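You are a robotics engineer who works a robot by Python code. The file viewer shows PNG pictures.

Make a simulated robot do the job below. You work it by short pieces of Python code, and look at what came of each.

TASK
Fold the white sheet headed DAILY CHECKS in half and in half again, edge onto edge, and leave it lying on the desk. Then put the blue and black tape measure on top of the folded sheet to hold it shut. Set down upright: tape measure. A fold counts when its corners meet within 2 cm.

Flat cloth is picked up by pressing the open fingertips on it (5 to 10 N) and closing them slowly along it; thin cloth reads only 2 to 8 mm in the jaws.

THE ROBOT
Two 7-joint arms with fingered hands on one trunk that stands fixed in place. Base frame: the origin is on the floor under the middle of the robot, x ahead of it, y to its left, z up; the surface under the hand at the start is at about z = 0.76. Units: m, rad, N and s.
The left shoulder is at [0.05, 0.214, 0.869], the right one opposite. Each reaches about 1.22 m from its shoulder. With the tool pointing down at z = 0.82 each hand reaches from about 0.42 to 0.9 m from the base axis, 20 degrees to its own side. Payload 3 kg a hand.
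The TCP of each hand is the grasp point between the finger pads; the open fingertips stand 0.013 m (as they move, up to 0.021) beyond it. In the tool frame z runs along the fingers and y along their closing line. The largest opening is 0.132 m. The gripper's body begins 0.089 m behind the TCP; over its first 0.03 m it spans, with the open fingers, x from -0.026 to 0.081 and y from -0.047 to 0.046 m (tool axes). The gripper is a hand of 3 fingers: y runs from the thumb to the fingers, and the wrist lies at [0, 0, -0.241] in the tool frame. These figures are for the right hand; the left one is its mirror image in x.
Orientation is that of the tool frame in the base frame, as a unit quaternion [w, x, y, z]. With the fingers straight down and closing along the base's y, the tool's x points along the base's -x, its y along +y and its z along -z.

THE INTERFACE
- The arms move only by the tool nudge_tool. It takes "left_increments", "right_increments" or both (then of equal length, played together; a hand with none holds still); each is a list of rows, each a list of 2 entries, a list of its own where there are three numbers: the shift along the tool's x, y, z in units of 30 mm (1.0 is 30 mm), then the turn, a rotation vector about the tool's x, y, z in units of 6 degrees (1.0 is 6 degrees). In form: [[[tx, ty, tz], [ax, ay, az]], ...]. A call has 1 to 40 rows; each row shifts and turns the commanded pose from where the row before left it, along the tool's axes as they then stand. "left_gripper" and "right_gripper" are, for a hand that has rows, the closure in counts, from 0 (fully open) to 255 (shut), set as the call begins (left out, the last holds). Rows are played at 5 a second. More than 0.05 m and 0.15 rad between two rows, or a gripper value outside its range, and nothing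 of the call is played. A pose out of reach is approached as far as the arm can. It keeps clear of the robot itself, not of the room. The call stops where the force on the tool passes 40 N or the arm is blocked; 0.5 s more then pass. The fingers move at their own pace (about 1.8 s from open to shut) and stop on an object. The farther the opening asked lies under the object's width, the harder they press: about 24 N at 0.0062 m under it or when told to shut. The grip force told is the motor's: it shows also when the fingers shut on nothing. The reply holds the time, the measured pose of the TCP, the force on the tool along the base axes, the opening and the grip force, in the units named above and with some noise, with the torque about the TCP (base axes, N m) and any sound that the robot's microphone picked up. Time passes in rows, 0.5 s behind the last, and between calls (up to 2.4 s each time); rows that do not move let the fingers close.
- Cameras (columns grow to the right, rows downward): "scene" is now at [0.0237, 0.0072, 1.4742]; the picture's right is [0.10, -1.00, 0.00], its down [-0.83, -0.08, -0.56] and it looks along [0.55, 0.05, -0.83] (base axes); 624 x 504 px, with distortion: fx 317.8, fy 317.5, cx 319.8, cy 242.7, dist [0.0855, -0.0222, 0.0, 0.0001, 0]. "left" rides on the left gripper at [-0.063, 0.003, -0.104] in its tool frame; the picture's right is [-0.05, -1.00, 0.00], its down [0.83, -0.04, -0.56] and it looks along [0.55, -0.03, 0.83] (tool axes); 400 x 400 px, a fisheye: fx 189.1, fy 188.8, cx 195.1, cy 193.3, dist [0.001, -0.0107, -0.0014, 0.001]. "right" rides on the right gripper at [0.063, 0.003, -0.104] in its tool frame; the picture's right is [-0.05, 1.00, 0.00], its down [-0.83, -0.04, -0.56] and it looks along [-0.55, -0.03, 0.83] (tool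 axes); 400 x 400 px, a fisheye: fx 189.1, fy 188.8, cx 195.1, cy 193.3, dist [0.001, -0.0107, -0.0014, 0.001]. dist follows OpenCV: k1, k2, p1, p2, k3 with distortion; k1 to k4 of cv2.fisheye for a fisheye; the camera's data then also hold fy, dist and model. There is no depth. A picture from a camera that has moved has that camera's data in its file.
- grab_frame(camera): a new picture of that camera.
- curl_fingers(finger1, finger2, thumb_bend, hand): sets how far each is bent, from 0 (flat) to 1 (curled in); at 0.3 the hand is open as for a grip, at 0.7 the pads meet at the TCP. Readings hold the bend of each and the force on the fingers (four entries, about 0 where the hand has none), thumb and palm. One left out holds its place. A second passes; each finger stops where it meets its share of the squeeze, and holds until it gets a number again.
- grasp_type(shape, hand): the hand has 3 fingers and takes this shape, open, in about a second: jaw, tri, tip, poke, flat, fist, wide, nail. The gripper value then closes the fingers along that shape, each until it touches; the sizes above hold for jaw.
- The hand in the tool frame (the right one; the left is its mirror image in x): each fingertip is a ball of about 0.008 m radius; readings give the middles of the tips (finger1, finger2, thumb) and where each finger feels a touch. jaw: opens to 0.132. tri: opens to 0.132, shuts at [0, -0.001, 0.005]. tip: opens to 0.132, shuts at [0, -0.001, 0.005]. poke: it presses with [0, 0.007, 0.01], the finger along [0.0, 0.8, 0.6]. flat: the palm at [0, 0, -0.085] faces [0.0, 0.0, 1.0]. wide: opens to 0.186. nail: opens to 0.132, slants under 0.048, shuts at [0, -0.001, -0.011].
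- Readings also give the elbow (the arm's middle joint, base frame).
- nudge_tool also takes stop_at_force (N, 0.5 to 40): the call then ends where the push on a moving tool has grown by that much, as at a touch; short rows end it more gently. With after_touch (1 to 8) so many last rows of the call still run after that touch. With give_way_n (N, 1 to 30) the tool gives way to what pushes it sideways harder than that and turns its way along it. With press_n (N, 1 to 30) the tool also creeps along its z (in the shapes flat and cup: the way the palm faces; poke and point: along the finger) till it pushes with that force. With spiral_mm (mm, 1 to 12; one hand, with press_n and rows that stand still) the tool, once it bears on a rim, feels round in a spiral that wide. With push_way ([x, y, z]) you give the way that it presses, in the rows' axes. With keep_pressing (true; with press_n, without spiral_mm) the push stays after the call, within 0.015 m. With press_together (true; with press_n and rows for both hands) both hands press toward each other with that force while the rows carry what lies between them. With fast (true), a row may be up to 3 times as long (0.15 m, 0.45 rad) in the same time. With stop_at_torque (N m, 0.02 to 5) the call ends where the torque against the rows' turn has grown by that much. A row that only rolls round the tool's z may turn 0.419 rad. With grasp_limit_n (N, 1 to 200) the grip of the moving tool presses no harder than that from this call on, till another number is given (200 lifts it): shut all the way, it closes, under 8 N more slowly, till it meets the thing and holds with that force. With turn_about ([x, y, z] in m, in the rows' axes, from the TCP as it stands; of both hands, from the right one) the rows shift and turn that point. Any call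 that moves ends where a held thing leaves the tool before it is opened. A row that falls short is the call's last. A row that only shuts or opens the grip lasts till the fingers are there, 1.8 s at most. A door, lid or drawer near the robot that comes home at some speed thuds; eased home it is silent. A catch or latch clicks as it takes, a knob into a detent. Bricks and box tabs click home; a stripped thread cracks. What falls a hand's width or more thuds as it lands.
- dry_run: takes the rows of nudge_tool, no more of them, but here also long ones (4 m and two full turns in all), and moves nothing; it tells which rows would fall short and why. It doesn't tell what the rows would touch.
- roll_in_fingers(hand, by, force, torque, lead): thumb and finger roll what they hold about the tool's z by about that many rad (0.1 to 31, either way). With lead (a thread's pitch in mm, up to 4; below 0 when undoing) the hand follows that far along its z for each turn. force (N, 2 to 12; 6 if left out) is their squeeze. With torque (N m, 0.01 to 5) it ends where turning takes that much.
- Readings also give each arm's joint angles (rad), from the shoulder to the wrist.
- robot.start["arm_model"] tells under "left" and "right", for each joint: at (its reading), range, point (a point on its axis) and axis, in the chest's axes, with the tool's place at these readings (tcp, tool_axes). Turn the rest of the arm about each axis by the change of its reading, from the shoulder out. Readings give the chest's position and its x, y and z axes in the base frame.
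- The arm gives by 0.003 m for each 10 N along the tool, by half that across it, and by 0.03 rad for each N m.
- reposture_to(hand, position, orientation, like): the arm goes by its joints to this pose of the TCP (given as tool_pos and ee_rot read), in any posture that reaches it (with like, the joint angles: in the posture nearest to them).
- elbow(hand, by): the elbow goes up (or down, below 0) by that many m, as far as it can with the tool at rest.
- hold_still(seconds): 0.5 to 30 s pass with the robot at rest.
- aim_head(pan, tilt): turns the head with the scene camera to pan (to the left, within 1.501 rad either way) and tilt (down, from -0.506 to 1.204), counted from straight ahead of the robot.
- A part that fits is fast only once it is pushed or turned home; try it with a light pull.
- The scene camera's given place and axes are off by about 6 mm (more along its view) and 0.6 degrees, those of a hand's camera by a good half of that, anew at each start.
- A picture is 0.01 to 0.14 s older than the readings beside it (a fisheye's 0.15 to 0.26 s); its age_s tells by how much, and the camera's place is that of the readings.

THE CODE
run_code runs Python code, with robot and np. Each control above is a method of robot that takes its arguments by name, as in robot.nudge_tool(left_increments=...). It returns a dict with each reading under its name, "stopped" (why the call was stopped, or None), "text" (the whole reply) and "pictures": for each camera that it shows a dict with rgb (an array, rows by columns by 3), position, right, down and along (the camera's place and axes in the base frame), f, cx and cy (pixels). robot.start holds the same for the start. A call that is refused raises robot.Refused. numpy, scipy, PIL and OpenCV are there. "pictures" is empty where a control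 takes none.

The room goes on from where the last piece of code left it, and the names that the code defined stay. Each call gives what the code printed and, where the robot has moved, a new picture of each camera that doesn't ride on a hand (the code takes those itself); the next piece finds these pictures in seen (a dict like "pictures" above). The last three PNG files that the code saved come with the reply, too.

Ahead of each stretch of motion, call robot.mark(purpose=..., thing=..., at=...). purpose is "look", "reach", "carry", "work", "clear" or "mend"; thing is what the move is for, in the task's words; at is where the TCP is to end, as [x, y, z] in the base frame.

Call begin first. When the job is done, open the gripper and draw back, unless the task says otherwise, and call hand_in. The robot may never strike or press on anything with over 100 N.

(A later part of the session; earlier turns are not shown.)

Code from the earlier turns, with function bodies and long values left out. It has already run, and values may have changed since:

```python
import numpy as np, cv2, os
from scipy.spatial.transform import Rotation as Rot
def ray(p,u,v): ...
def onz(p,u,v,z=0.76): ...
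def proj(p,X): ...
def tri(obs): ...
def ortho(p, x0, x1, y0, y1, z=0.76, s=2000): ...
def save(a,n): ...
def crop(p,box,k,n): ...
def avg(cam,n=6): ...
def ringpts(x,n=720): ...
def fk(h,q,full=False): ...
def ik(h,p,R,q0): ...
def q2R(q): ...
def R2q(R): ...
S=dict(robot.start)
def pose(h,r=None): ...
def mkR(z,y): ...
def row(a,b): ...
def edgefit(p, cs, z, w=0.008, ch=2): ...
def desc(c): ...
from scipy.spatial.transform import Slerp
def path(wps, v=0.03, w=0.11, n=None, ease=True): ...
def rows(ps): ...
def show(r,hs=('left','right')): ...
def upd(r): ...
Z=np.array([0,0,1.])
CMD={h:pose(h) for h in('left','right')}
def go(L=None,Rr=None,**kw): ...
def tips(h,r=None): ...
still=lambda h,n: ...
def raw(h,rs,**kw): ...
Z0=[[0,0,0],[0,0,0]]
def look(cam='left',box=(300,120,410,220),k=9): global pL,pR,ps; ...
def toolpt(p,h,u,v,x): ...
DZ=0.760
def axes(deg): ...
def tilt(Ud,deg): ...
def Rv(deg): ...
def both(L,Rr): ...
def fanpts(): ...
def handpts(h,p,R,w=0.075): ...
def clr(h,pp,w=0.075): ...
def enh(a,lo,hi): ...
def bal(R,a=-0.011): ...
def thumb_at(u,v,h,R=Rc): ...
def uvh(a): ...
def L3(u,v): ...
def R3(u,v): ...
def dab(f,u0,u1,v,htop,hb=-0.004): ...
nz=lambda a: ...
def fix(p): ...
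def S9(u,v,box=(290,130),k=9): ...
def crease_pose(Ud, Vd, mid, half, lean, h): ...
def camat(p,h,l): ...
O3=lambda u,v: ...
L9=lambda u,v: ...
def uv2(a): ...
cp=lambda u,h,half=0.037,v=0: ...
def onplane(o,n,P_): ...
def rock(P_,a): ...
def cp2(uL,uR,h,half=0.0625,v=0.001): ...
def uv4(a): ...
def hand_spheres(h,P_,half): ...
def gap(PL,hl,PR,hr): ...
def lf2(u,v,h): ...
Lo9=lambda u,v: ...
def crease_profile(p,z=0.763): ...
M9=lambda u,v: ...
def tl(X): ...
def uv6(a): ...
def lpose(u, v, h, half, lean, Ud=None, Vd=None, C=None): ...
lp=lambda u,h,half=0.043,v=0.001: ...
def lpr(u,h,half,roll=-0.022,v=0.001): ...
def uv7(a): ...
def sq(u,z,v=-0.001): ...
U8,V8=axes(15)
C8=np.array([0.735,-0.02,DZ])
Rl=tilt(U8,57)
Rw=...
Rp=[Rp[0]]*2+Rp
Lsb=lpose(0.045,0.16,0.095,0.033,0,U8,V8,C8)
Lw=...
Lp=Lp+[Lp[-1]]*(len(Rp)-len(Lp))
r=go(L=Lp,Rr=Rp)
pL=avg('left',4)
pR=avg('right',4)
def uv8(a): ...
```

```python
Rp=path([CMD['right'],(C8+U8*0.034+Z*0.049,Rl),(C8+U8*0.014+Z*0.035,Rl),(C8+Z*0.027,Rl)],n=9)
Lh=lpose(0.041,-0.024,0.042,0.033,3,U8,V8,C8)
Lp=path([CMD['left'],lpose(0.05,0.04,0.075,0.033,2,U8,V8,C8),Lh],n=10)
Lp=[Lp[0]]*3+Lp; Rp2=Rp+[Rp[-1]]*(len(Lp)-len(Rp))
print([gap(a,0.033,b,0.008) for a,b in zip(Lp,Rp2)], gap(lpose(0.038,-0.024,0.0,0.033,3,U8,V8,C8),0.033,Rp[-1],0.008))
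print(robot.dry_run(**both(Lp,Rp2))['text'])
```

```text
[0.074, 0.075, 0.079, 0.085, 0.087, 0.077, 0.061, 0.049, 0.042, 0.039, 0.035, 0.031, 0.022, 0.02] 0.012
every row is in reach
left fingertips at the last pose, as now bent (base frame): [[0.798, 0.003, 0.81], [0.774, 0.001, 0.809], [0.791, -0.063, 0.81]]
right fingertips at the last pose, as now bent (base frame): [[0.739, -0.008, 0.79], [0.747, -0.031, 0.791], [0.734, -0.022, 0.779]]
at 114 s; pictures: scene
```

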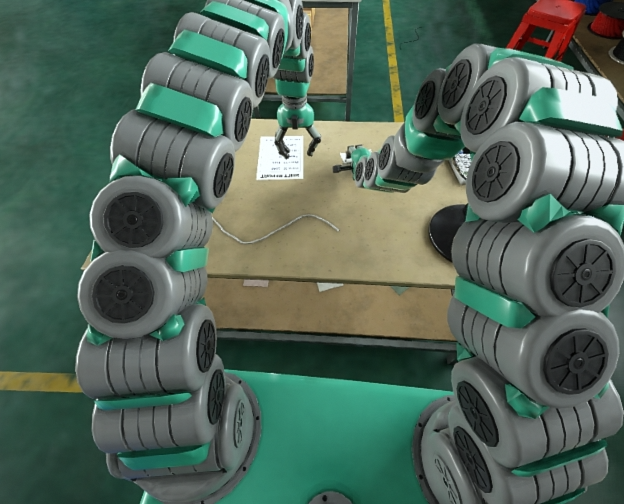

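```python
robot.mark(purpose='carry',thing='white sheet DAILY CHECKS',at=[float(x) for x in Rp[-1][0]])
r=go(L=Lp,Rr=Rp2); show(r)
look('left right')
```

```text
t 116.6 stopped None
left p [0.7877, -0.031, 0.8132] z [ 0.047  0.028 -0.999] y [-0.083  0.996  0.024] F [0.1, -0.7, 0.1] T [0.01, 0.0, -0.01] w 0.0483 g 0.1 
   ff [0.0, 0.1, 0.1, 0.1, 0.0, 0.0] tips [[-0.0125, 0.0327, 0.0061], [0.0123, 0.0315, 0.0062], [0.0003, -0.0332, 0.0042]] bend [0.55, 0.55, 0.55] 
   q [-0.003, 0.435, -0.227, 0.059, 0.07, 0.515, 2.094] elbow [0.5514, 0.0622, 1.1579]
right p [0.7356, -0.0209, 0.7864] z [ 0.81   0.221 -0.543] y [0.525 0.142 0.839] F [-0.3, -0.1, 0.2] T [-0.06, 0.01, -0.01] w 0.0018 g 7.9 
   ff [0.0, 0.0, 0.0, 0.0, 0.0, 0.0] tips [[0.0122, 0.0067, 0.0036], [-0.0121, 0.0078, 0.005], [0.0003, -0.0059, 0.0028]] bend [0.71, 0.7, 0.7] 
   q [-0.335, 0.262, 0.178, 0.555, -0.021, -0.29, -0.293] elbow [0.4553, -0.1477, 1.1791]
at 117 s; pictures: scene, l.png, r.png, s.png
```

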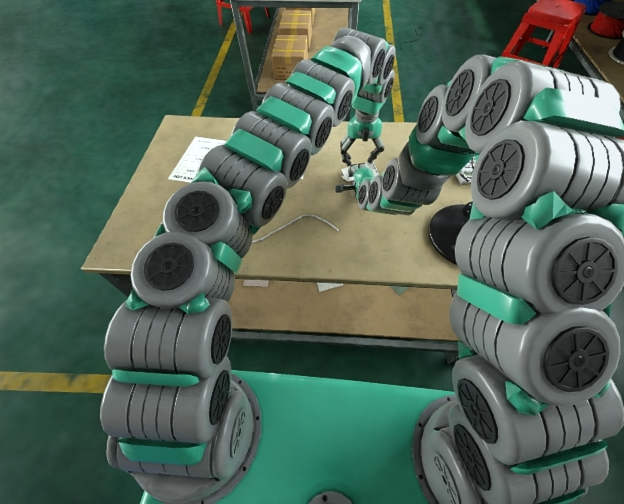

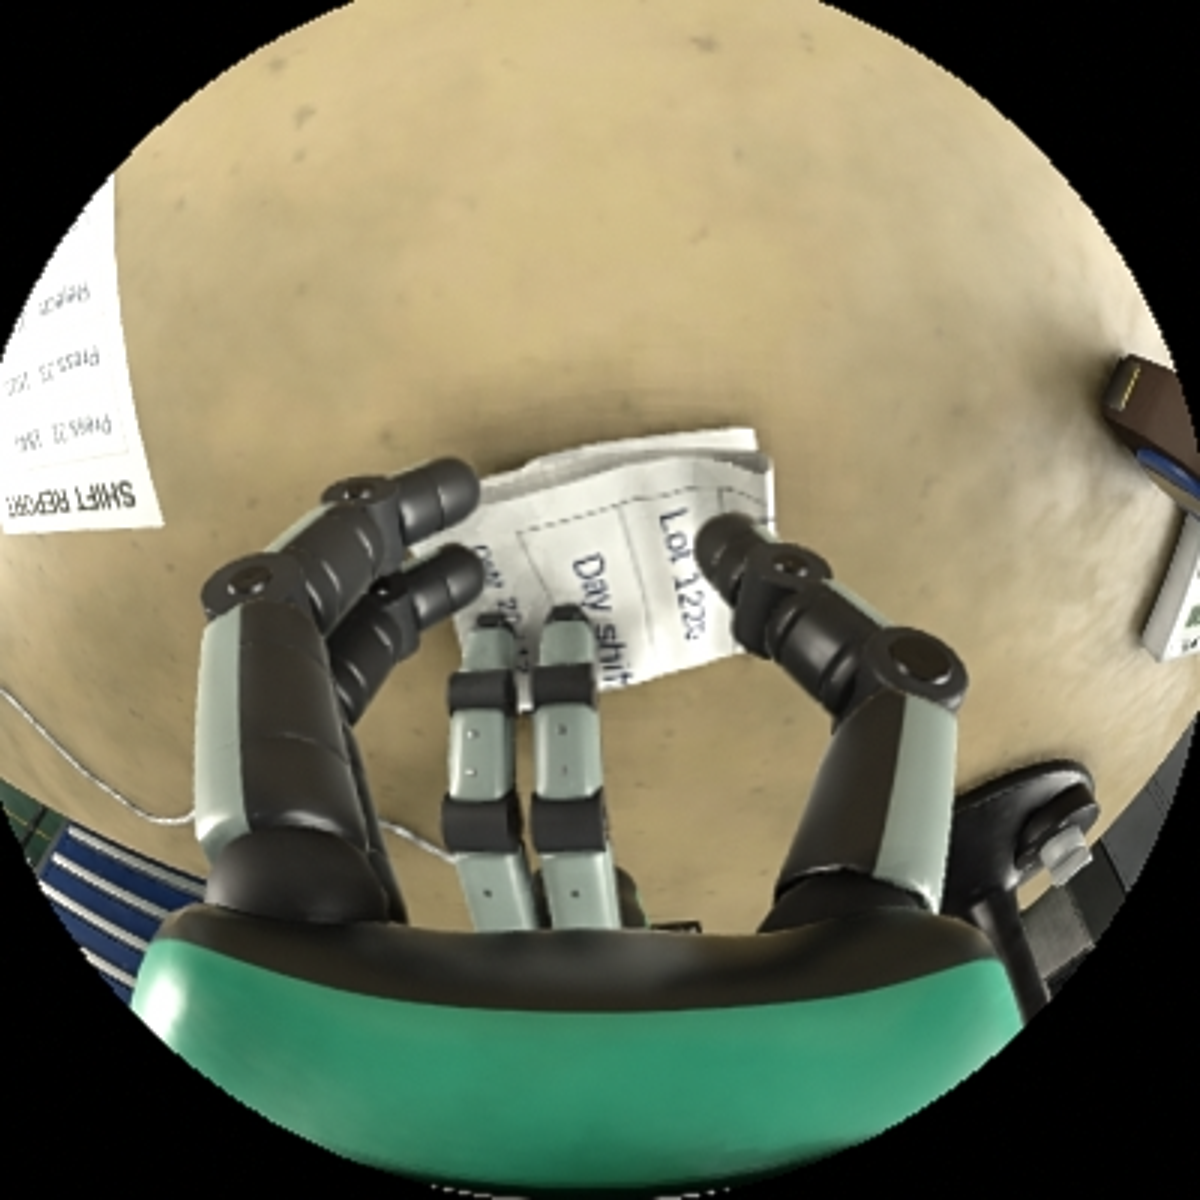

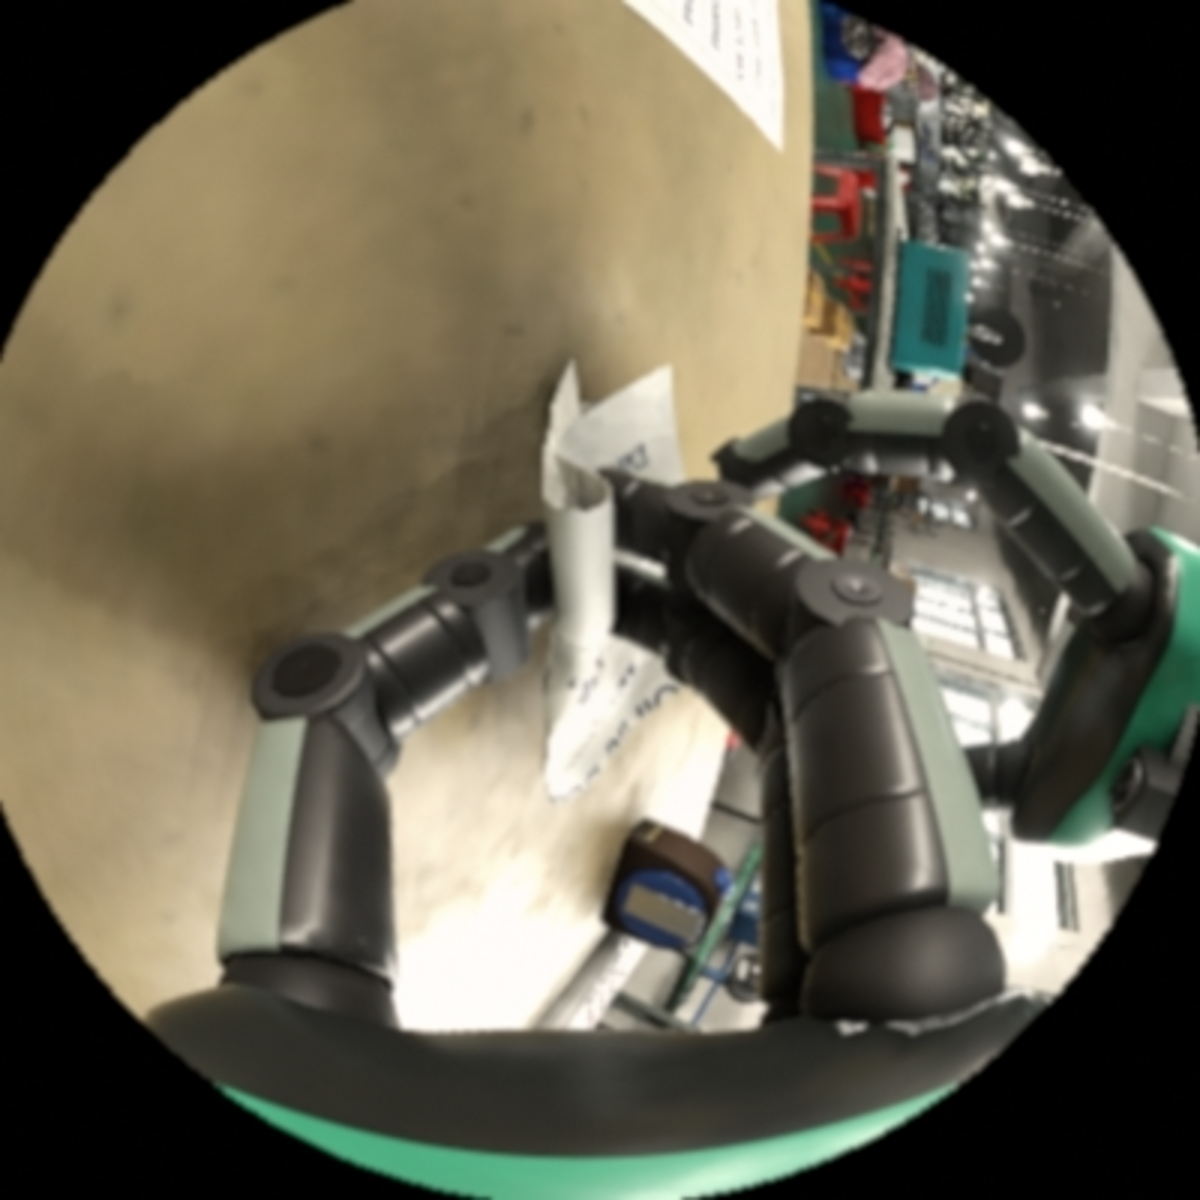

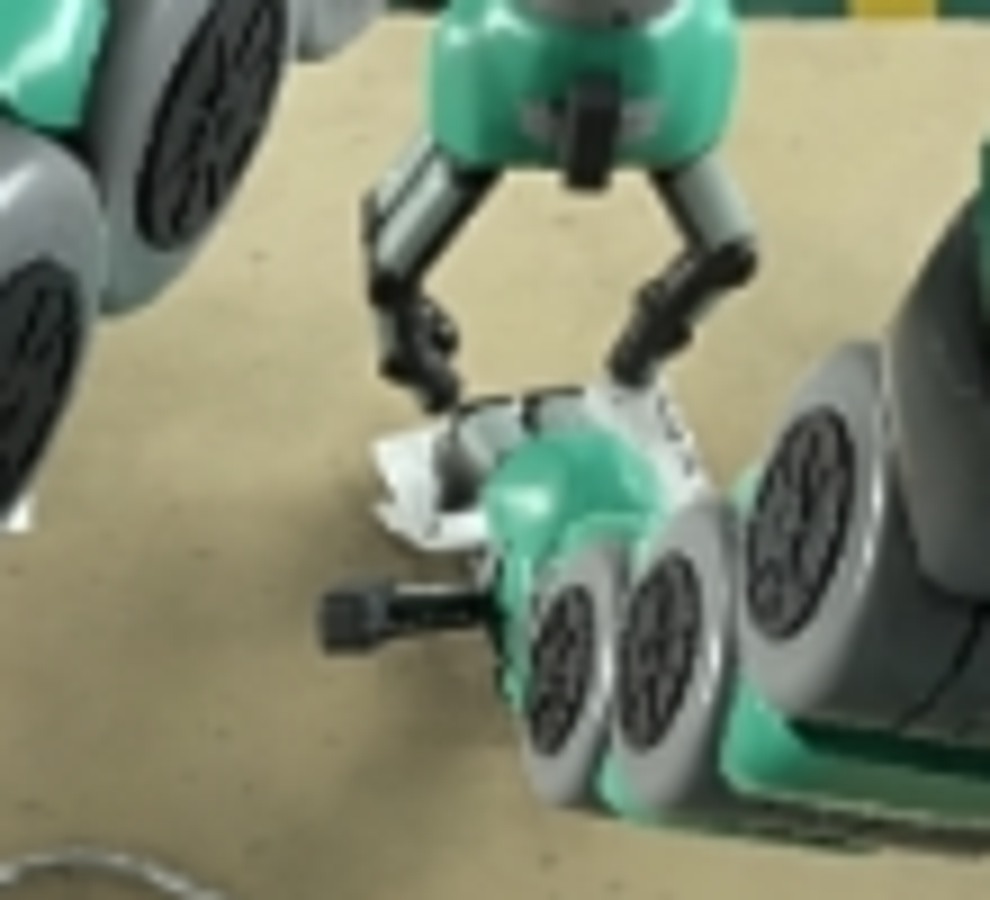

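```python
pL=avg('left',4); pR=avg('right',4); pTape3=pR; pTape3L=pL
crop(pL,(125,125,275,245),8,'l.png'); crop(pR,(165,110,255,280),7,'r.png')
print('bot right',uv8(onz(*L3(753,429),DZ+0.002)))
for u,v in ((680,432),(600,442),(530,460)): print('bot edge',uv8(onz(*L3(u,v),DZ+0.002)))
X,res=tri([L3(768,455),R3(684,686)]); print('top right',uv8(X),res)
X,res=tri([L3(768,455),S9(662,378)]); print('top right',uv8(X),res)
X,res=tri([R3(669,366),S9(370,445)]); print('top left',uv8(X),res)
print('bot left',uv8(onplane(R3(573,359),V8,C8+V8*0.028)))
print([uv8(t) for t in tips('left')])
```

```text
bot right [ 0.0572 -0.0734  0.002 ]
bot edge [ 0.0581 -0.0516  0.002 ]
bot edge [ 0.0575 -0.0283  0.002 ]
bot edge [ 0.0546 -0.0072  0.002 ]
top right [ 0.054  -0.0752  0.0283] [0.0056 0.0056]
top right [ 0.0513 -0.0585  0.0011] [0.019 0.019]
top left [-0.0396  0.0673  0.0676] [0.0153 0.0153]
bot left [ 0.0599  0.028  -0.0151]
[array([0.0665, 0.0058, 0.0485]), array([0.0419, 0.009 , 0.0472]), array([ 0.0421, -0.0568,  0.0482])]
at 117 s; pictures: l.png, r.png
```

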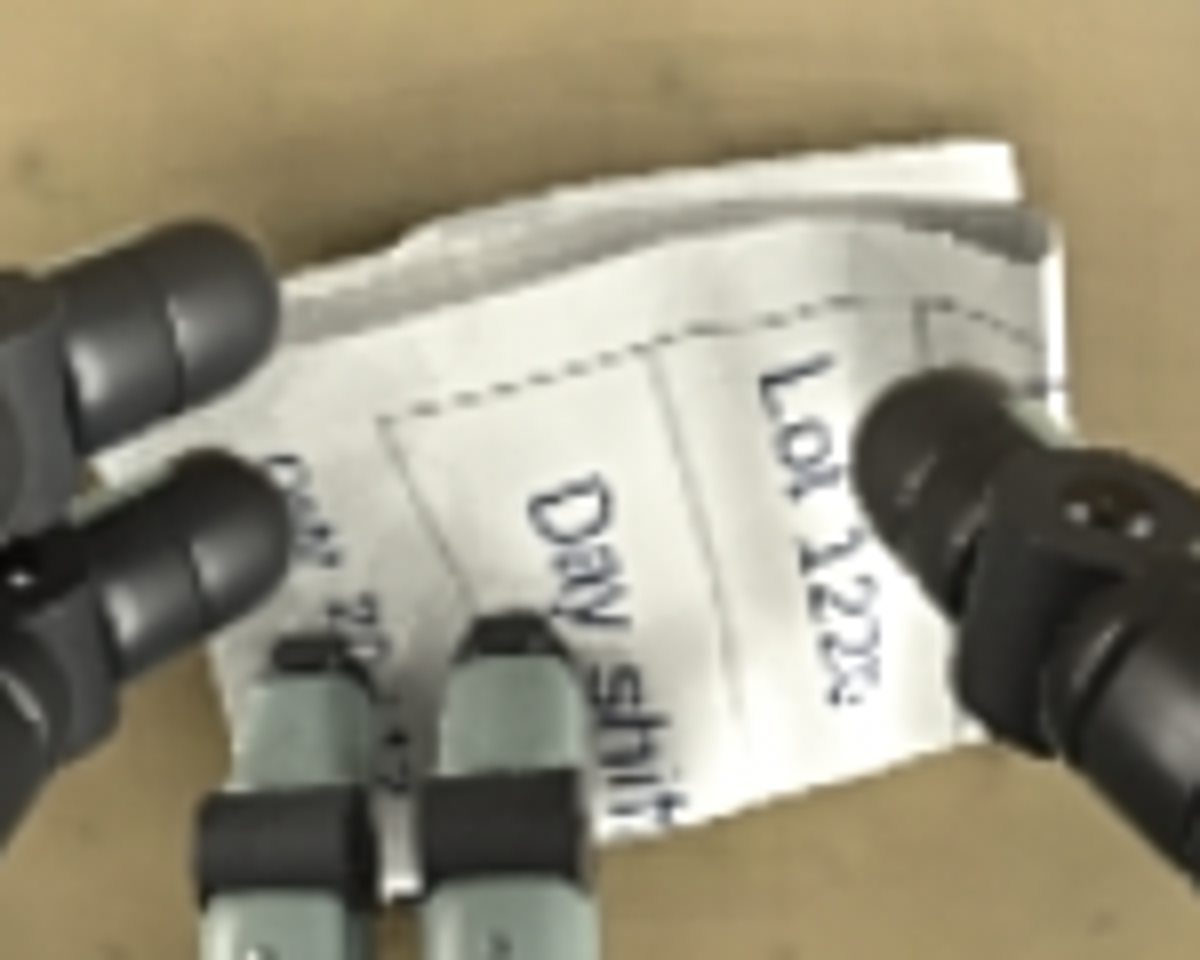

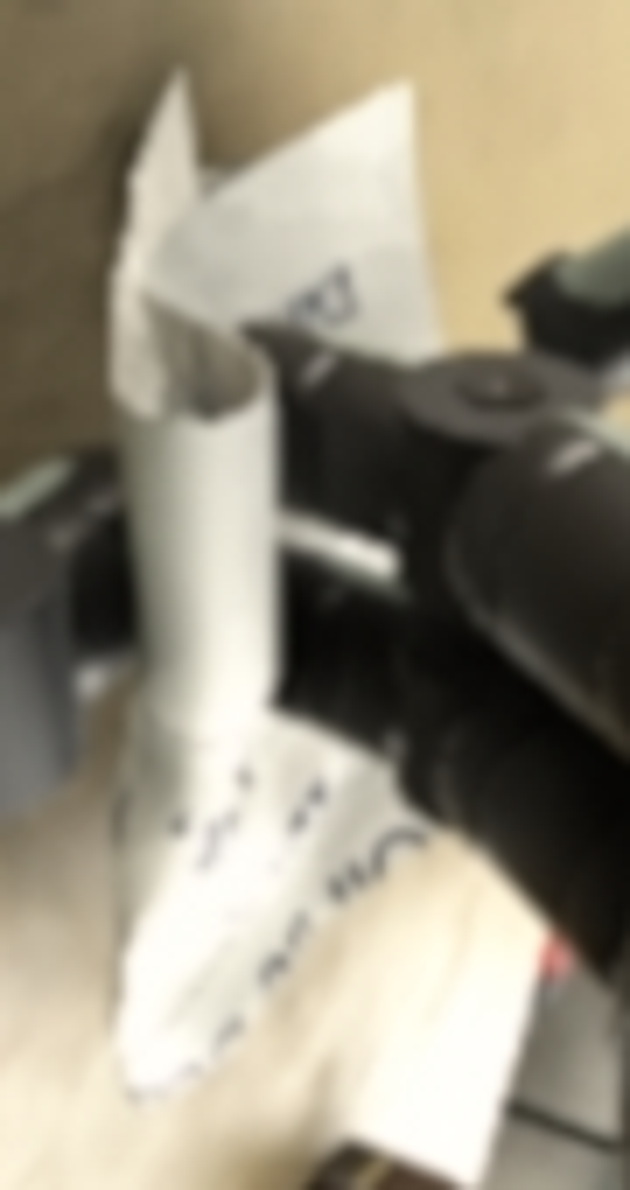

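```python
f=lambda u,h: lpose(u,-0.0235,h,0.033,3,U8,V8,C8)
Lp=path([CMD['left'],f(0.041,0.022),f(0.038,0.008),f(0.037,0.0025)],n=7)
robot.mark(purpose='work',thing='white sheet DAILY CHECKS',at=[float(x) for x in Lp[-1][0]])
r=go(L=Lp); show(r,['left'])
r=raw('left',[Z0]*4,press_n=7,keep_pressing=True); show(r)
look('left right')
```

```text
t 118.3 stopped None
left p [0.7854, -0.0317, 0.7763] z [ 0.047  0.026 -0.999] y [-0.082  0.996  0.022] F [-1.1, -0.3, 6.1] T [-0.09, 0.01, -0.03] w 0.0479 g 0.1 
   ff [0.0, 0.0, 0.0, 0.0, 0.0, 0.1] tips [[-0.0125, 0.0327, 0.0061], [0.0126, 0.0308, 0.0054], [-0.0006, -0.0317, 0.0035]] bend [0.55, 0.56, 0.56] 
   q [-0.005, 0.438, -0.23, 0.084, 0.068, 0.478, 2.098] elbow [0.553, 0.0619, 1.1408]
t 119.3 stopped None
left p [0.7856, -0.0314, 0.776] z [ 0.045  0.026 -0.999] y [-0.082  0.996  0.022] F [-2.4, 0.1, 6.2] T [-0.02, 0.1, 0.02] w 0.048 g 0.1 
   ff [0.0, 0.0, 0.0, 0.1, 0.0, 0.0] tips [[-0.0125, 0.0327, 0.0061], [0.0126, 0.0308, 0.0054], [0.0002, -0.0328, 0.0037]] bend [0.55, 0.56, 0.55] 
   q [-0.005, 0.44, -0.229, 0.082, 0.068, 0.48, 2.098] elbow [0.554, 0.061, 1.1402]
right p [0.7365, -0.0208, 0.7869] z [ 0.81   0.219 -0.545] y [0.526 0.142 0.839] F [1.8, -1.4, -1.9] T [0.03, 0.0, -0.03] w 0.0021 g 7.7 
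   ff [0.1, 0.0, 0.0, 0.0, 0.0, 0.0] tips [[0.0122, 0.0067, 0.0036], [-0.0121, 0.0078, 0.005], [0.0003, -0.0059, 0.0028]] bend [0.71, 0.7, 0.7] 
   q [-0.335, 0.264, 0.178, 0.555, -0.023, -0.29, -0.293] elbow [0.4553, -0.1477, 1.1791]
at 119 s; pictures: scene, l.png, r.png, s.png
```

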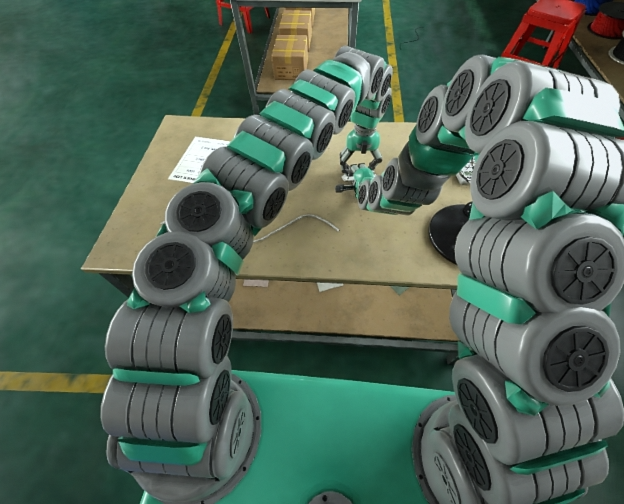

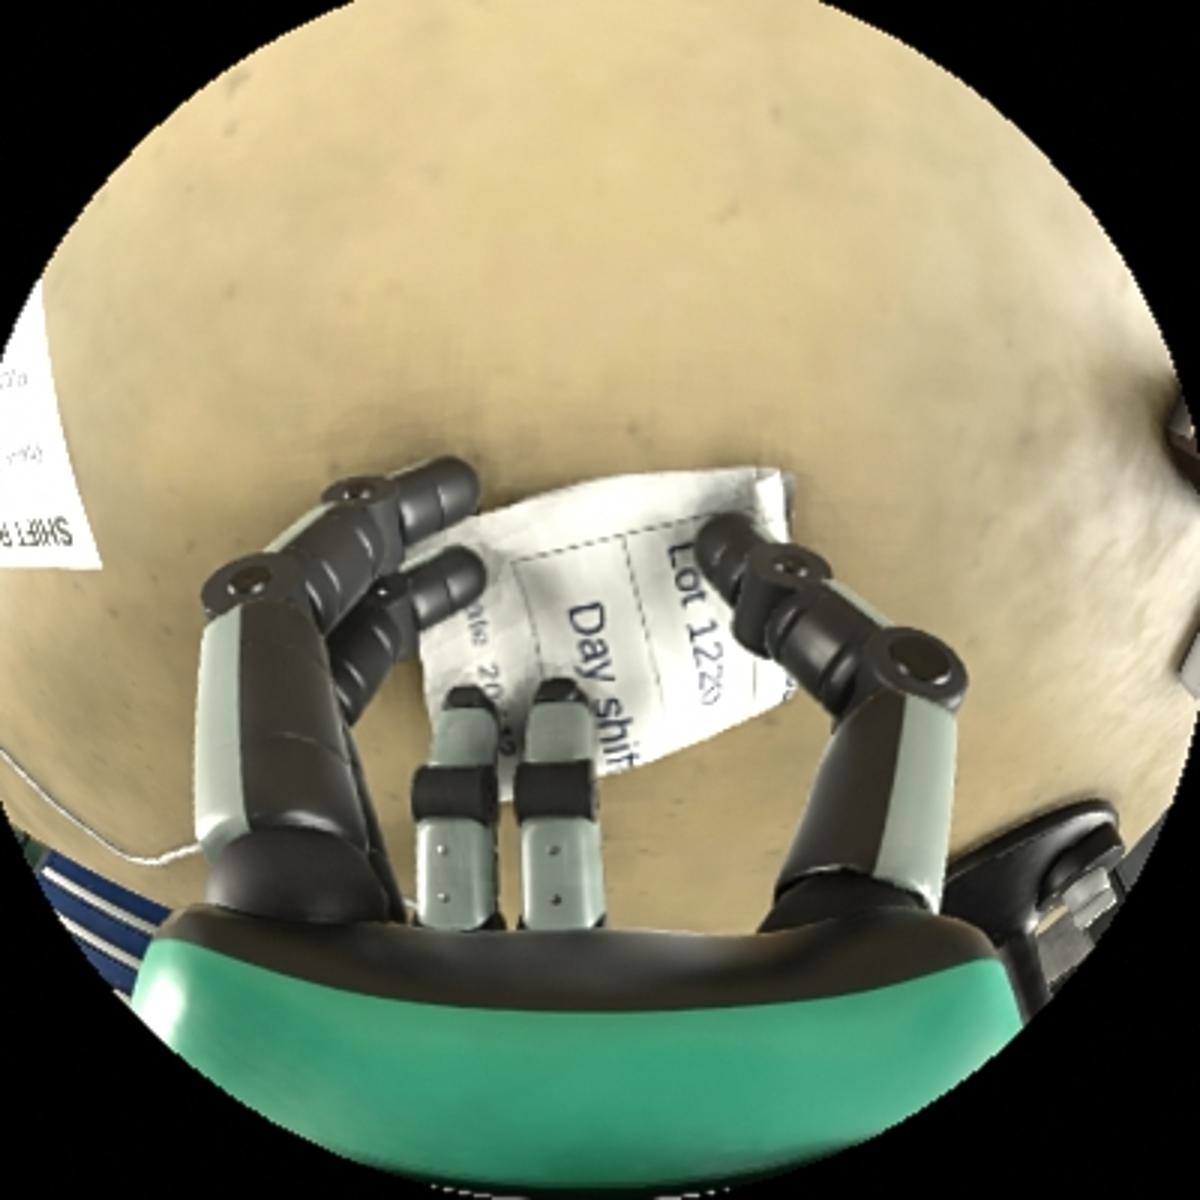

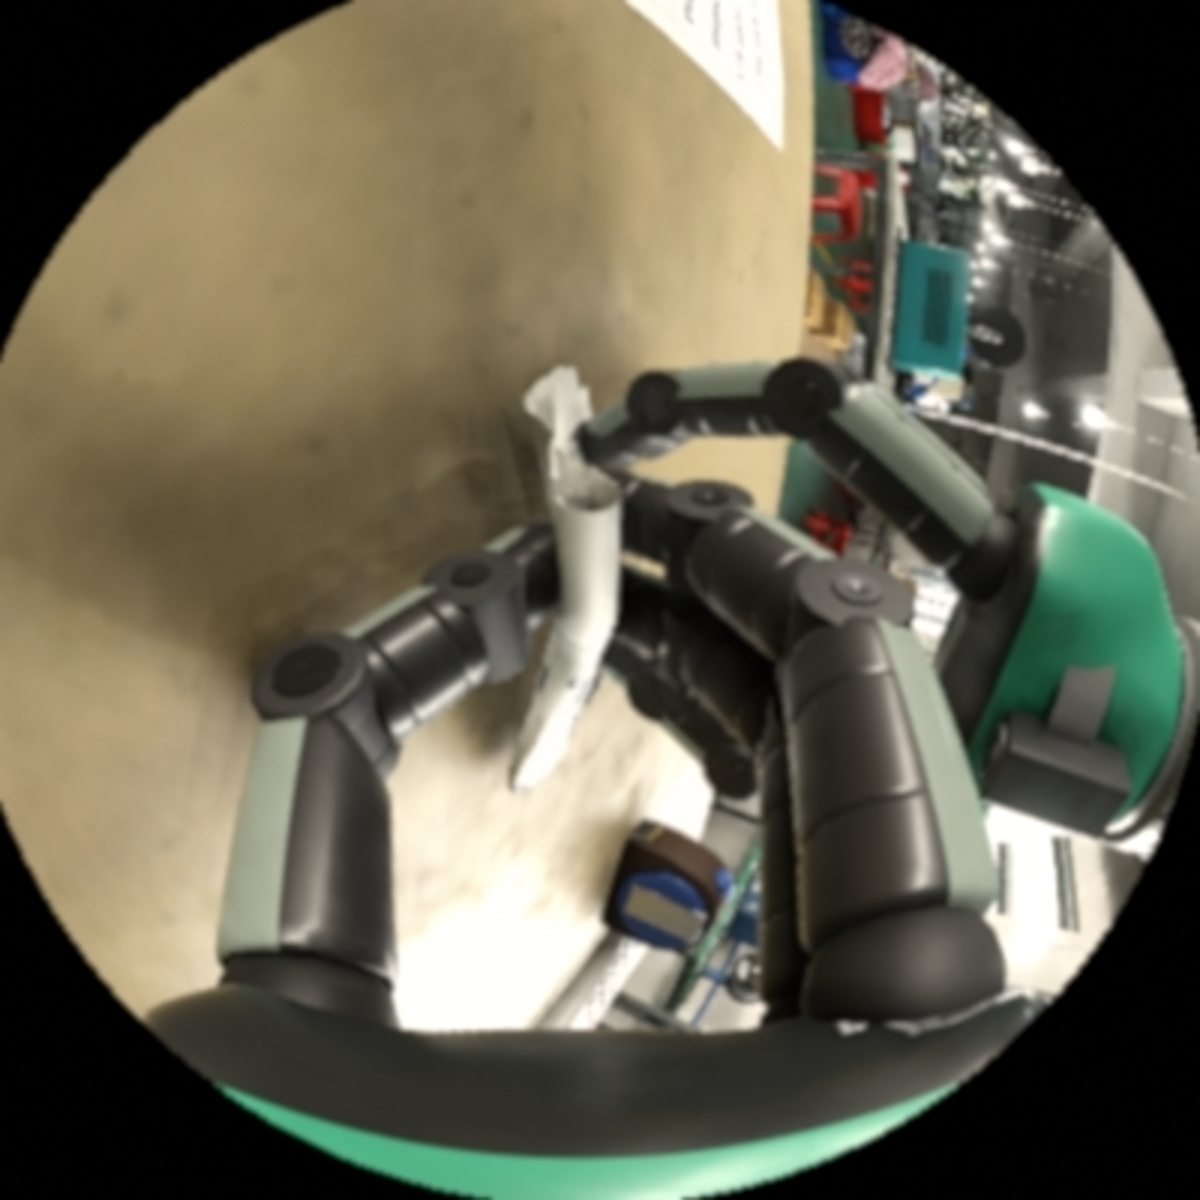

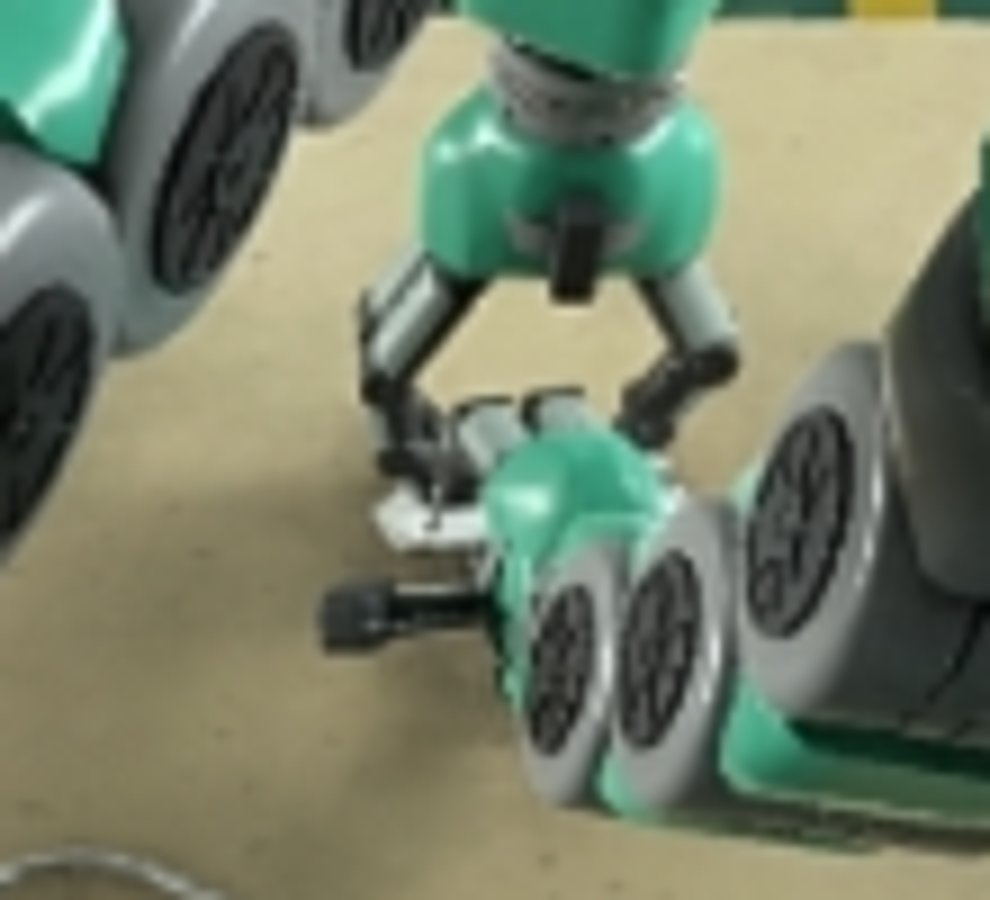

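```python
PLp=pose('left')
cp=lambda u,v,h,lean=42,half=0.0285: crease_pose(U8,V8,C8+U8*u+V8*v,half,lean,h)
p0=CMD['right'][0]
Rp=path([CMD['right'],(p0-U8*0.022+Z*0.001,Rl),(p0-U8*0.045+Z*0.006,Rl)],n=5)
Rp2=path([Rp[-1],(C8-U8*0.05-V8*0.005+Z*0.05,Slerp([0,1],Rot.from_matrix([Rl,cp(0,0,0)[1]]))(0.5).as_matrix()),cp(-0.022,-0.0105,0.035)],v=0.03,w=0.14)
print(len(Rp2),[gap(PLp,0.033,b,0.0285) for b in Rp2],gap(PLp,0.033,cp(-0.014,-0.0105,0),0.0285),gap(PLp,0.033,cp(-0.014,-0.0385,0),0.0285))
def low(P_,half,h='right'):
    a,ra=hand_spheres(h,P_,half); return round(float((a[:,2]-ra).min()-DZ),3)
print([low(b,0.0285) for b in Rp2]); print(clr('right',Rp2+[cp(-0.014,-0.0385,0)]))
print(robot.dry_run(right_increments=rows(Rp+Rp2[1:]))['text'])
```

```text
13 [0.043, 0.043, 0.043, 0.04, 0.036, 0.035, 0.035, 0.035, 0.035, 0.035, 0.035, 0.028, 0.024] 0.013 0.008
[-0.003, -0.001, 0.002, 0.008, 0.014, 0.018, 0.022, 0.024, 0.027, 0.03, 0.033, 0.034, 0.035]
[0.128, 0.128, 0.128, 0.126, 0.125, 0.123, 0.122, 0.121, 0.118, 0.112, 0.106, 0.102, 0.101, 0.079]
every row is in reach
right fingertips at the last pose, as now bent (base frame): [[0.731, -0.037, 0.816], [0.717, -0.047, 0.8], [0.717, -0.029, 0.807]]
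at 119 s; pictures: scene
```

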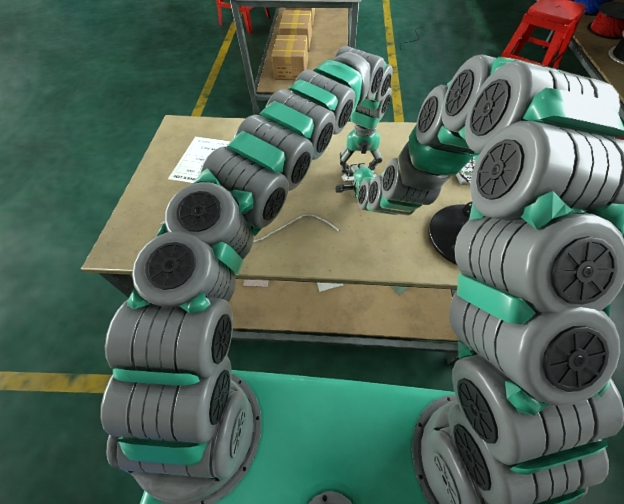

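```python
cp=lambda u,v,h,lean=45,half=0.0285: crease_pose(U8,V8,C8+U8*u+V8*v,half,lean,h)
Rp=path([CMD['right'],(p0-U8*0.024+Z*0.001,Rl),(p0-U8*0.047+Z*0.014,Rl)],n=5)
Rp2=path([Rp[-1],(C8-U8*0.045-V8*0.005+Z*0.055,Slerp([0,1],Rot.from_matrix([Rl,cp(0,0,0)[1]]))(0.5).as_matrix()),cp(-0.022,-0.0105,0.033)],v=0.03,w=0.14)
print([low(b,0.0285) for b in Rp2])
robot.mark(purpose='clear',thing='white sheet DAILY CHECKS',at=[float(x) for x in Rp[-1][0]])
r=upd(robot.curl_fingers(finger1=0.61,finger2=0.61,thumb_bend=0.69,hand='right')); show(r,['right'])
r=go(Rr=Rp); print(r['stopped'])
if r['stopped'] is None:
    robot.mark(purpose='reach',thing='white sheet DAILY CHECKS',at=[float(x) for x in Rp2[-1][0]])
    r=go(Rr=Rp2,right_gripper=176)
show(r)
look('left right')
```

```text
[0.005, 0.007, 0.01, 0.015, 0.019, 0.023, 0.026, 0.029, 0.031, 0.032, 0.033, 0.033, 0.033]
t 120.6 stopped None
right p [0.735, -0.0212, 0.7873] z [ 0.81   0.219 -0.545] y [0.526 0.142 0.839] F [-0.9, -1.1, 0.0] T [-0.01, 0.01, -0.01] w 0.0149 g 0.0 
   ff [0.0, 0.0, 0.1, 0.0, 0.0, 0.0] tips [[0.0117, 0.0176, 0.0036], [-0.0111, 0.0171, 0.0048], [-0.0001, -0.0113, 0.0043]] bend [0.65, 0.65, 0.69] 
   q [-0.335, 0.262, 0.178, 0.555, -0.023, -0.29, -0.293] elbow [0.4553, -0.1477, 1.1791]
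None
t 125.0 stopped None
left p [0.7845, -0.031, 0.7755] z [ 0.047  0.026 -0.999] y [-0.08   0.997  0.022] F [-1.2, 0.6, 6.5] T [-0.17, -0.01, -0.05] w 0.0487 g 0.1 
   ff [0.0, 0.0, 0.0, 0.0, 0.0, 0.0] tips [[-0.0125, 0.0327, 0.0061], [0.0121, 0.0328, 0.0052], [0.0, -0.0342, 0.0036]] bend [0.55, 0.55, 0.55] 
   q [-0.005, 0.438, -0.229, 0.086, 0.072, 0.475, 2.094] elbow [0.5552, 0.063, 1.1374]
right p [0.7177, -0.0348, 0.8081] z [ 0.687  0.169 -0.707] y [ 0.39  -0.907  0.162] F [0.8, -0.2, -0.2] T [-0.01, -0.02, 0.01] w 0.0394 g 0.1 
   ff [0.0, 0.1, 0.0, 0.1, 0.1, 0.0] tips [[0.0124, 0.0274, 0.0046], [-0.0121, 0.0278, 0.0045], [0.0001, -0.0307, 0.0038]] bend [0.58, 0.58, 0.58] 
   q [-0.48, 0.204, 0.494, 0.52, 0.45, -0.201, 0.12] elbow [0.4296, -0.2272, 1.1932]
at 125 s; pictures: scene, l.png, r.png, s.png
```

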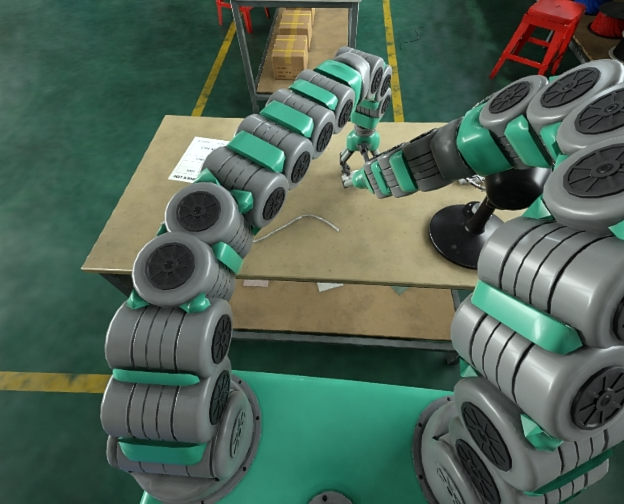

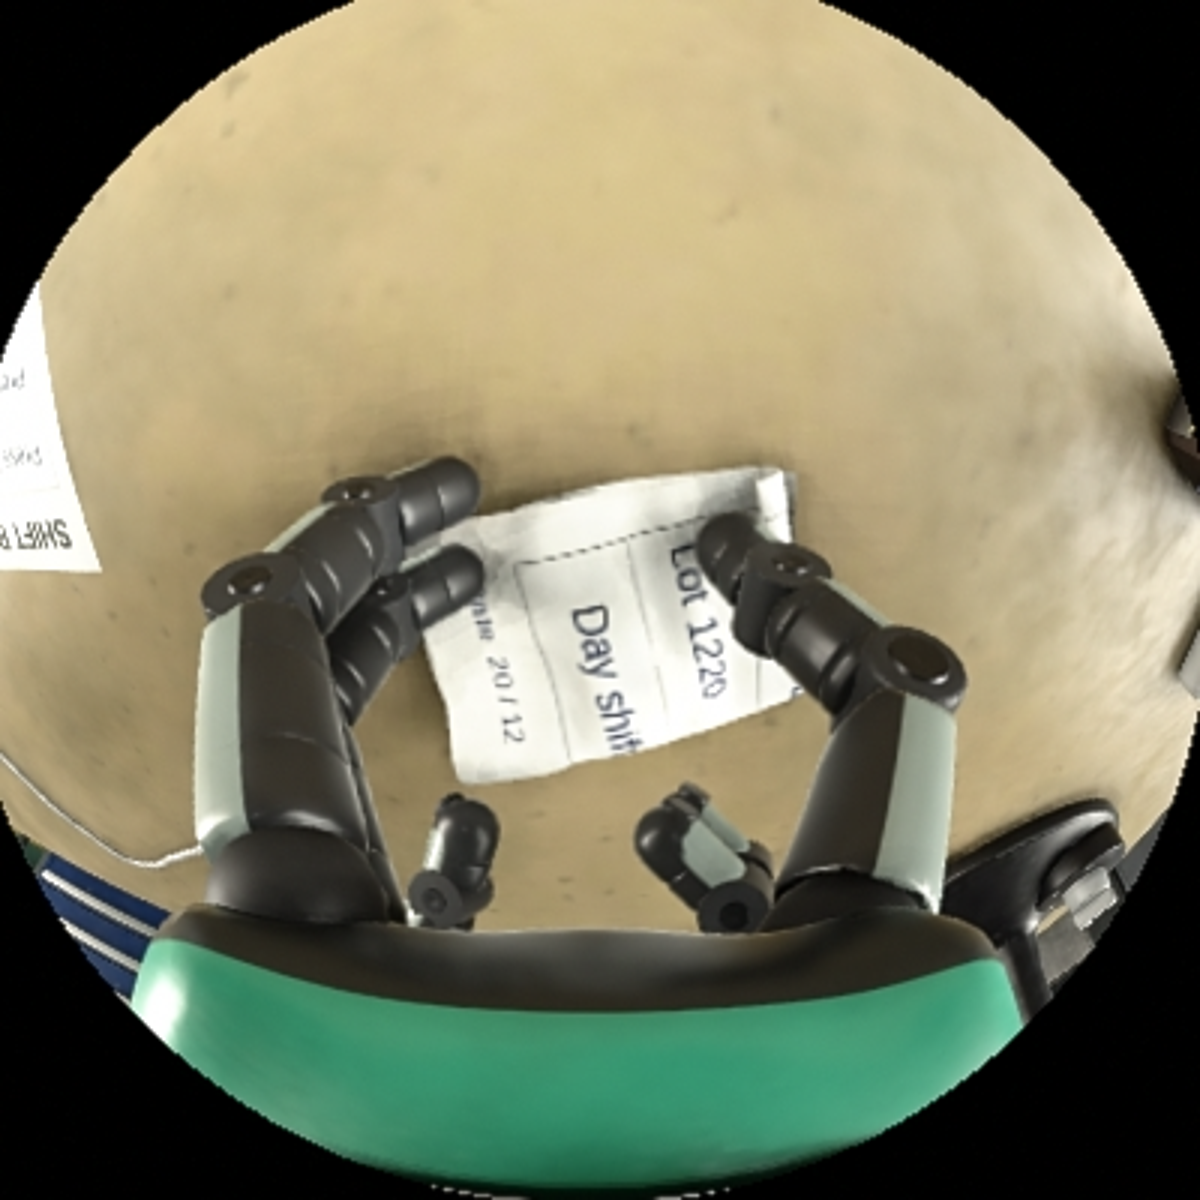

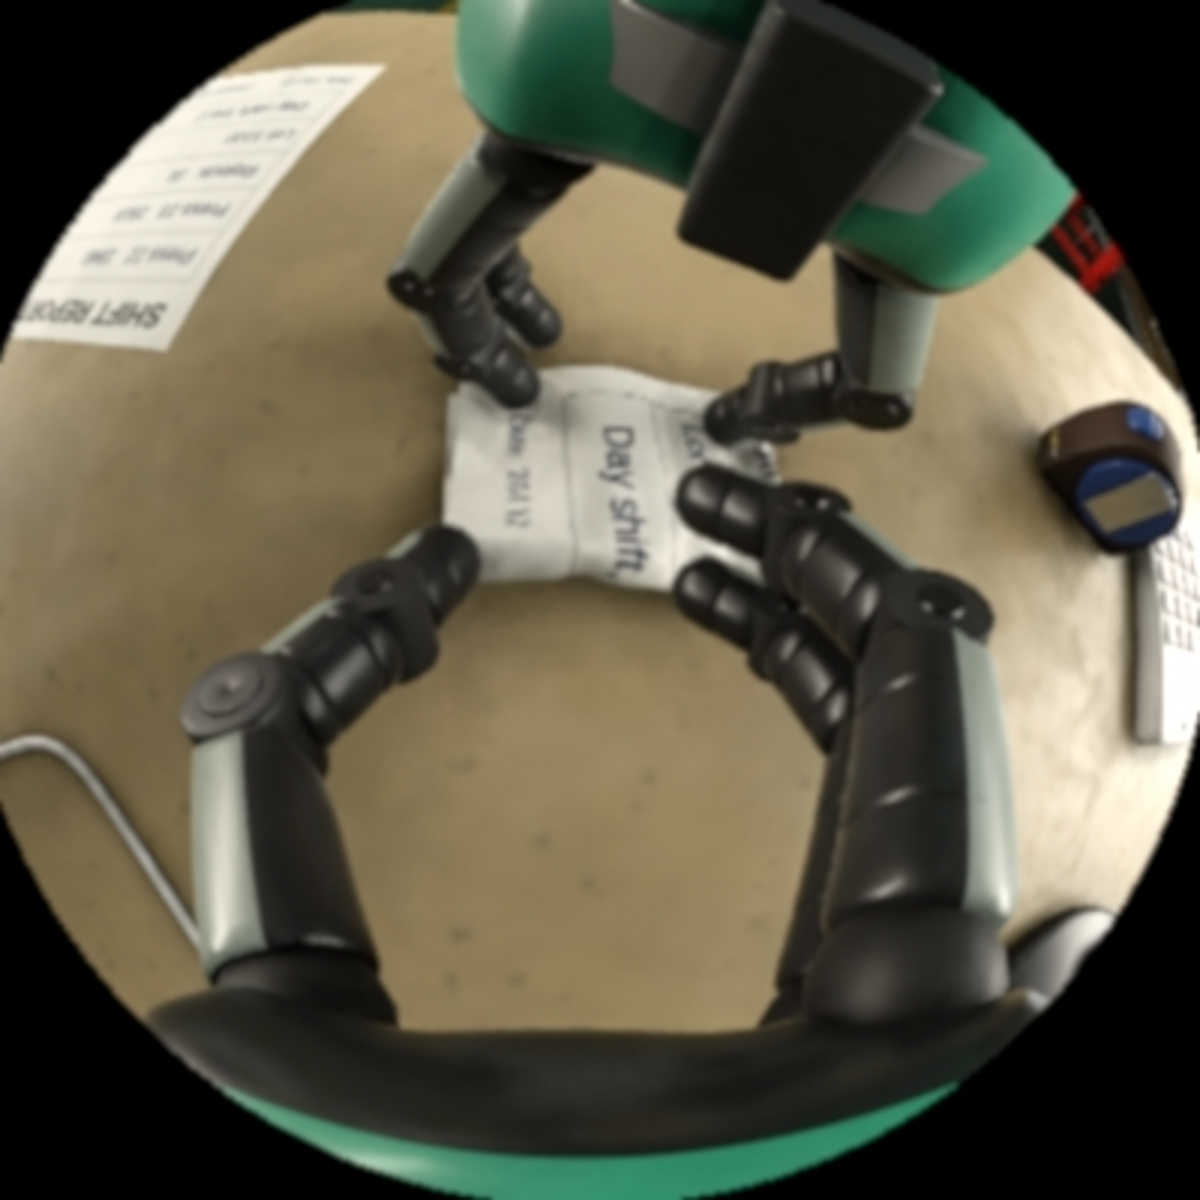

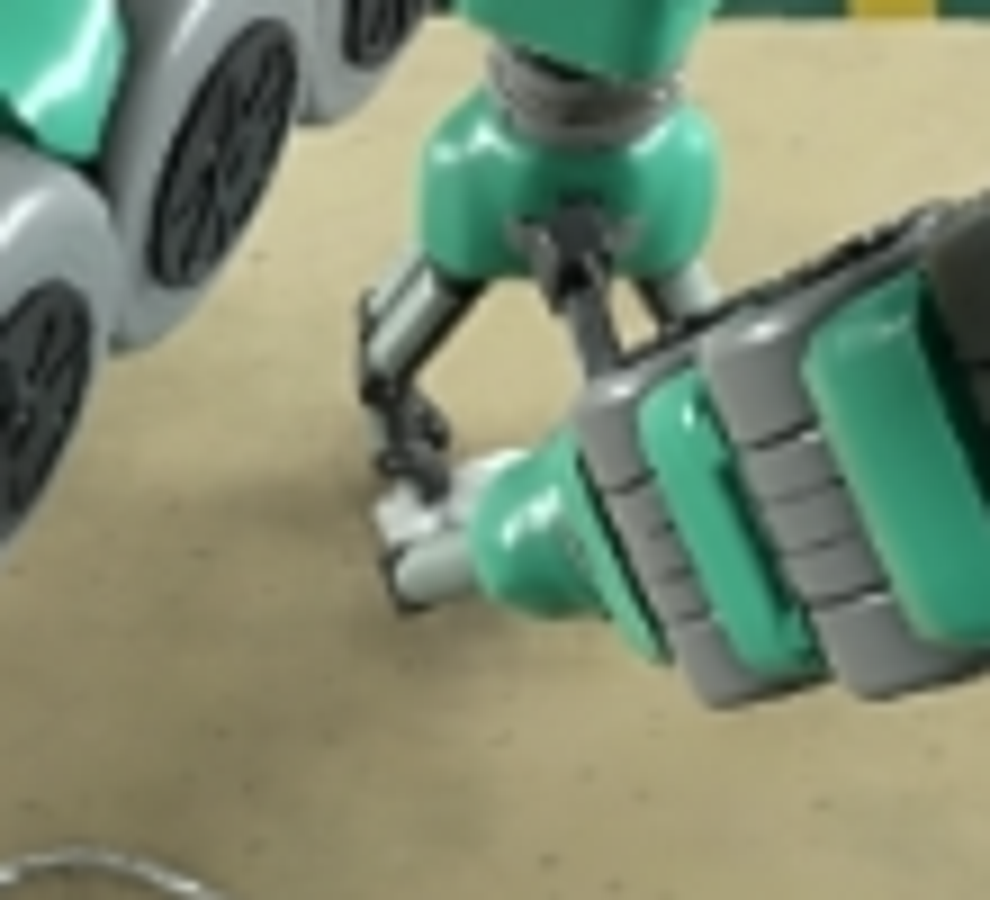

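```python
am=robot.start['arm_model']['right']
print(am)
print({k:S[k] for k in S if 'chest' in k})
print([k for k in S])
for nm,a,b in (('left end',(466,780),(450,575)),('kink',(570,765),(575,573)),('shift',(630,750),(625,583))):
    X,res=tri([L3(*a),R3(*b)]); print(nm,uv8(X),res)
for a in ((466,780),(520,780),(570,765),(640,750),(720,725),(800,695)): print(a,uv8(onz(*L3(*a),DZ+0.008)),uv8(onz(*L3(*a),DZ+0.014)))
for a in ((480,582),(530,578),(580,576),(630,586),(675,592)): print(a,uv8(onz(*R3(*a),DZ+0.008)),uv8(onz(*R3(*a),DZ+0.014)))
```

```text
{'at': [0.22323, 0.01658, -0.07697, 0.46618, 0.16389, 0.41015, -1.76034], 'range': [[-2.46091, 2.46091], [-0.41888, 0.64577], [-0.62832, 0.62832], [-0.29671, 0.64577], [-2.86234, 2.86234], [-0.68068, 0.68068], [-3.00197, 3.00197]], 'point': [[0.05, -0.2138, -0.085], [0.0537, -0.2146, 0.1515], [0.0623, -0.2106, 0.3026], [0.244, -0.2201, 0.4931], [0.3128, -0.2392, 0.4678], [0.4547, -0.2785, 0.3248], [0.4547, -0.2784, 0.2648]], 'axis': [[0.0, 0.0, -1.0], [0.664, 2.9256, 0.0], [1.948, -0.4421, -0.0996], [0.8452, 3.8615, -0.6119], [0.9084, -0.2517, -0.3339], [0.8019, 2.8908, 0.0023], [0.0, 0.0008, -1.0]], 'slides': [False, False, False, False, False, False, False], 'tcp': [0.4548, -0.2783, 0.0834], 'tool_axes': [[-0.9967, 0.081, 0.0], [0.081, 0.9967, 0.0008], [0.0, 0.0008, -1.0]]}
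{'chest position': [-0.0009, -0.0004, 0.954], 'chest axes': [[1.0, 0.0, 0.0001], [0.0, 1.0, 0.0], [-0.0001, 0.0, 1.0]]}
['stopped', 'text', 't', 'left_tool_pos', 'left_ee_rot', 'left_wrist_force', 'left_wrist_torque', 'left_grip_width', 'left_grasp_force', 'left_shape', 'left_bend', 'left_finger forces', 'left_fingertips', 'left_joint angles', 'left_elbow', 'right_tool_pos', 'right_ee_rot', 'right_wrist_force', 'right_wrist_torque', 'right_grip_width', 'right_grasp_force', 'right_shape', 'right_bend', 'right_finger forces', 'right_fingertips', 'right_joint angles', 'right_elbow', 'chest position', 'chest axes', 'head pan, tilt', 'pictures', 'arm_model', "left joints allow a turn about the tool's z of", 'stopped in row 8 (left hand)', 'left_mean force', 'right_mean force', 'left_touch', "right joints allow a turn about the tool's z of", 'stopped in row 6 (right hand)', 'right_still pressing with', 'stopped in row 10 (left hand)', 'right_touch', 'left_still pressing with', 'stopped in row 6 (left hand)']
left end [-0.0235  0.0225  0.0181] [0.001 0.001]
kink [-0.0185 -0.0097  0.0183] [0.0006 0.0006]
shift [-0.0186 -0.0254  0.0138] [0.0019 0.0019]
(466, 780) [-0.0357  0.0266  0.008 ] [-0.0285  0.0235  0.014 ]
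(520, 780) [-0.0366  0.0088  0.008 ] [-0.0293  0.0066  0.014 ]
(570, 765) [-0.0305 -0.0082  0.008 ] [-0.0236 -0.0094  0.014 ]
(640, 750) [-0.0261 -0.0299  0.008 ] [-0.0194 -0.03    0.014 ]
(720, 725) [-0.0189 -0.0538  0.008 ] [-0.0126 -0.0526  0.014 ]
(800, 695) [-0.0108 -0.0772  0.008 ] [-0.005  -0.0748  0.014 ]
(480, 582) [-0.0222  0.0162  0.008 ] [-0.0233  0.0157  0.014 ]
(530, 578) [-0.0192  0.0025  0.008 ] [-0.0204  0.0025  0.014 ]
(580, 576) [-0.0168 -0.0115  0.008 ] [-0.0181 -0.0109  0.014 ]
(630, 586) [-0.0178 -0.0261  0.008 ] [-0.0191 -0.0249  0.014 ]
(675, 592) [-0.0178 -0.0395  0.008 ] [-0.0191 -0.0379  0.014 ]
at 125 s; pictures: none, as the robot has not moved
```

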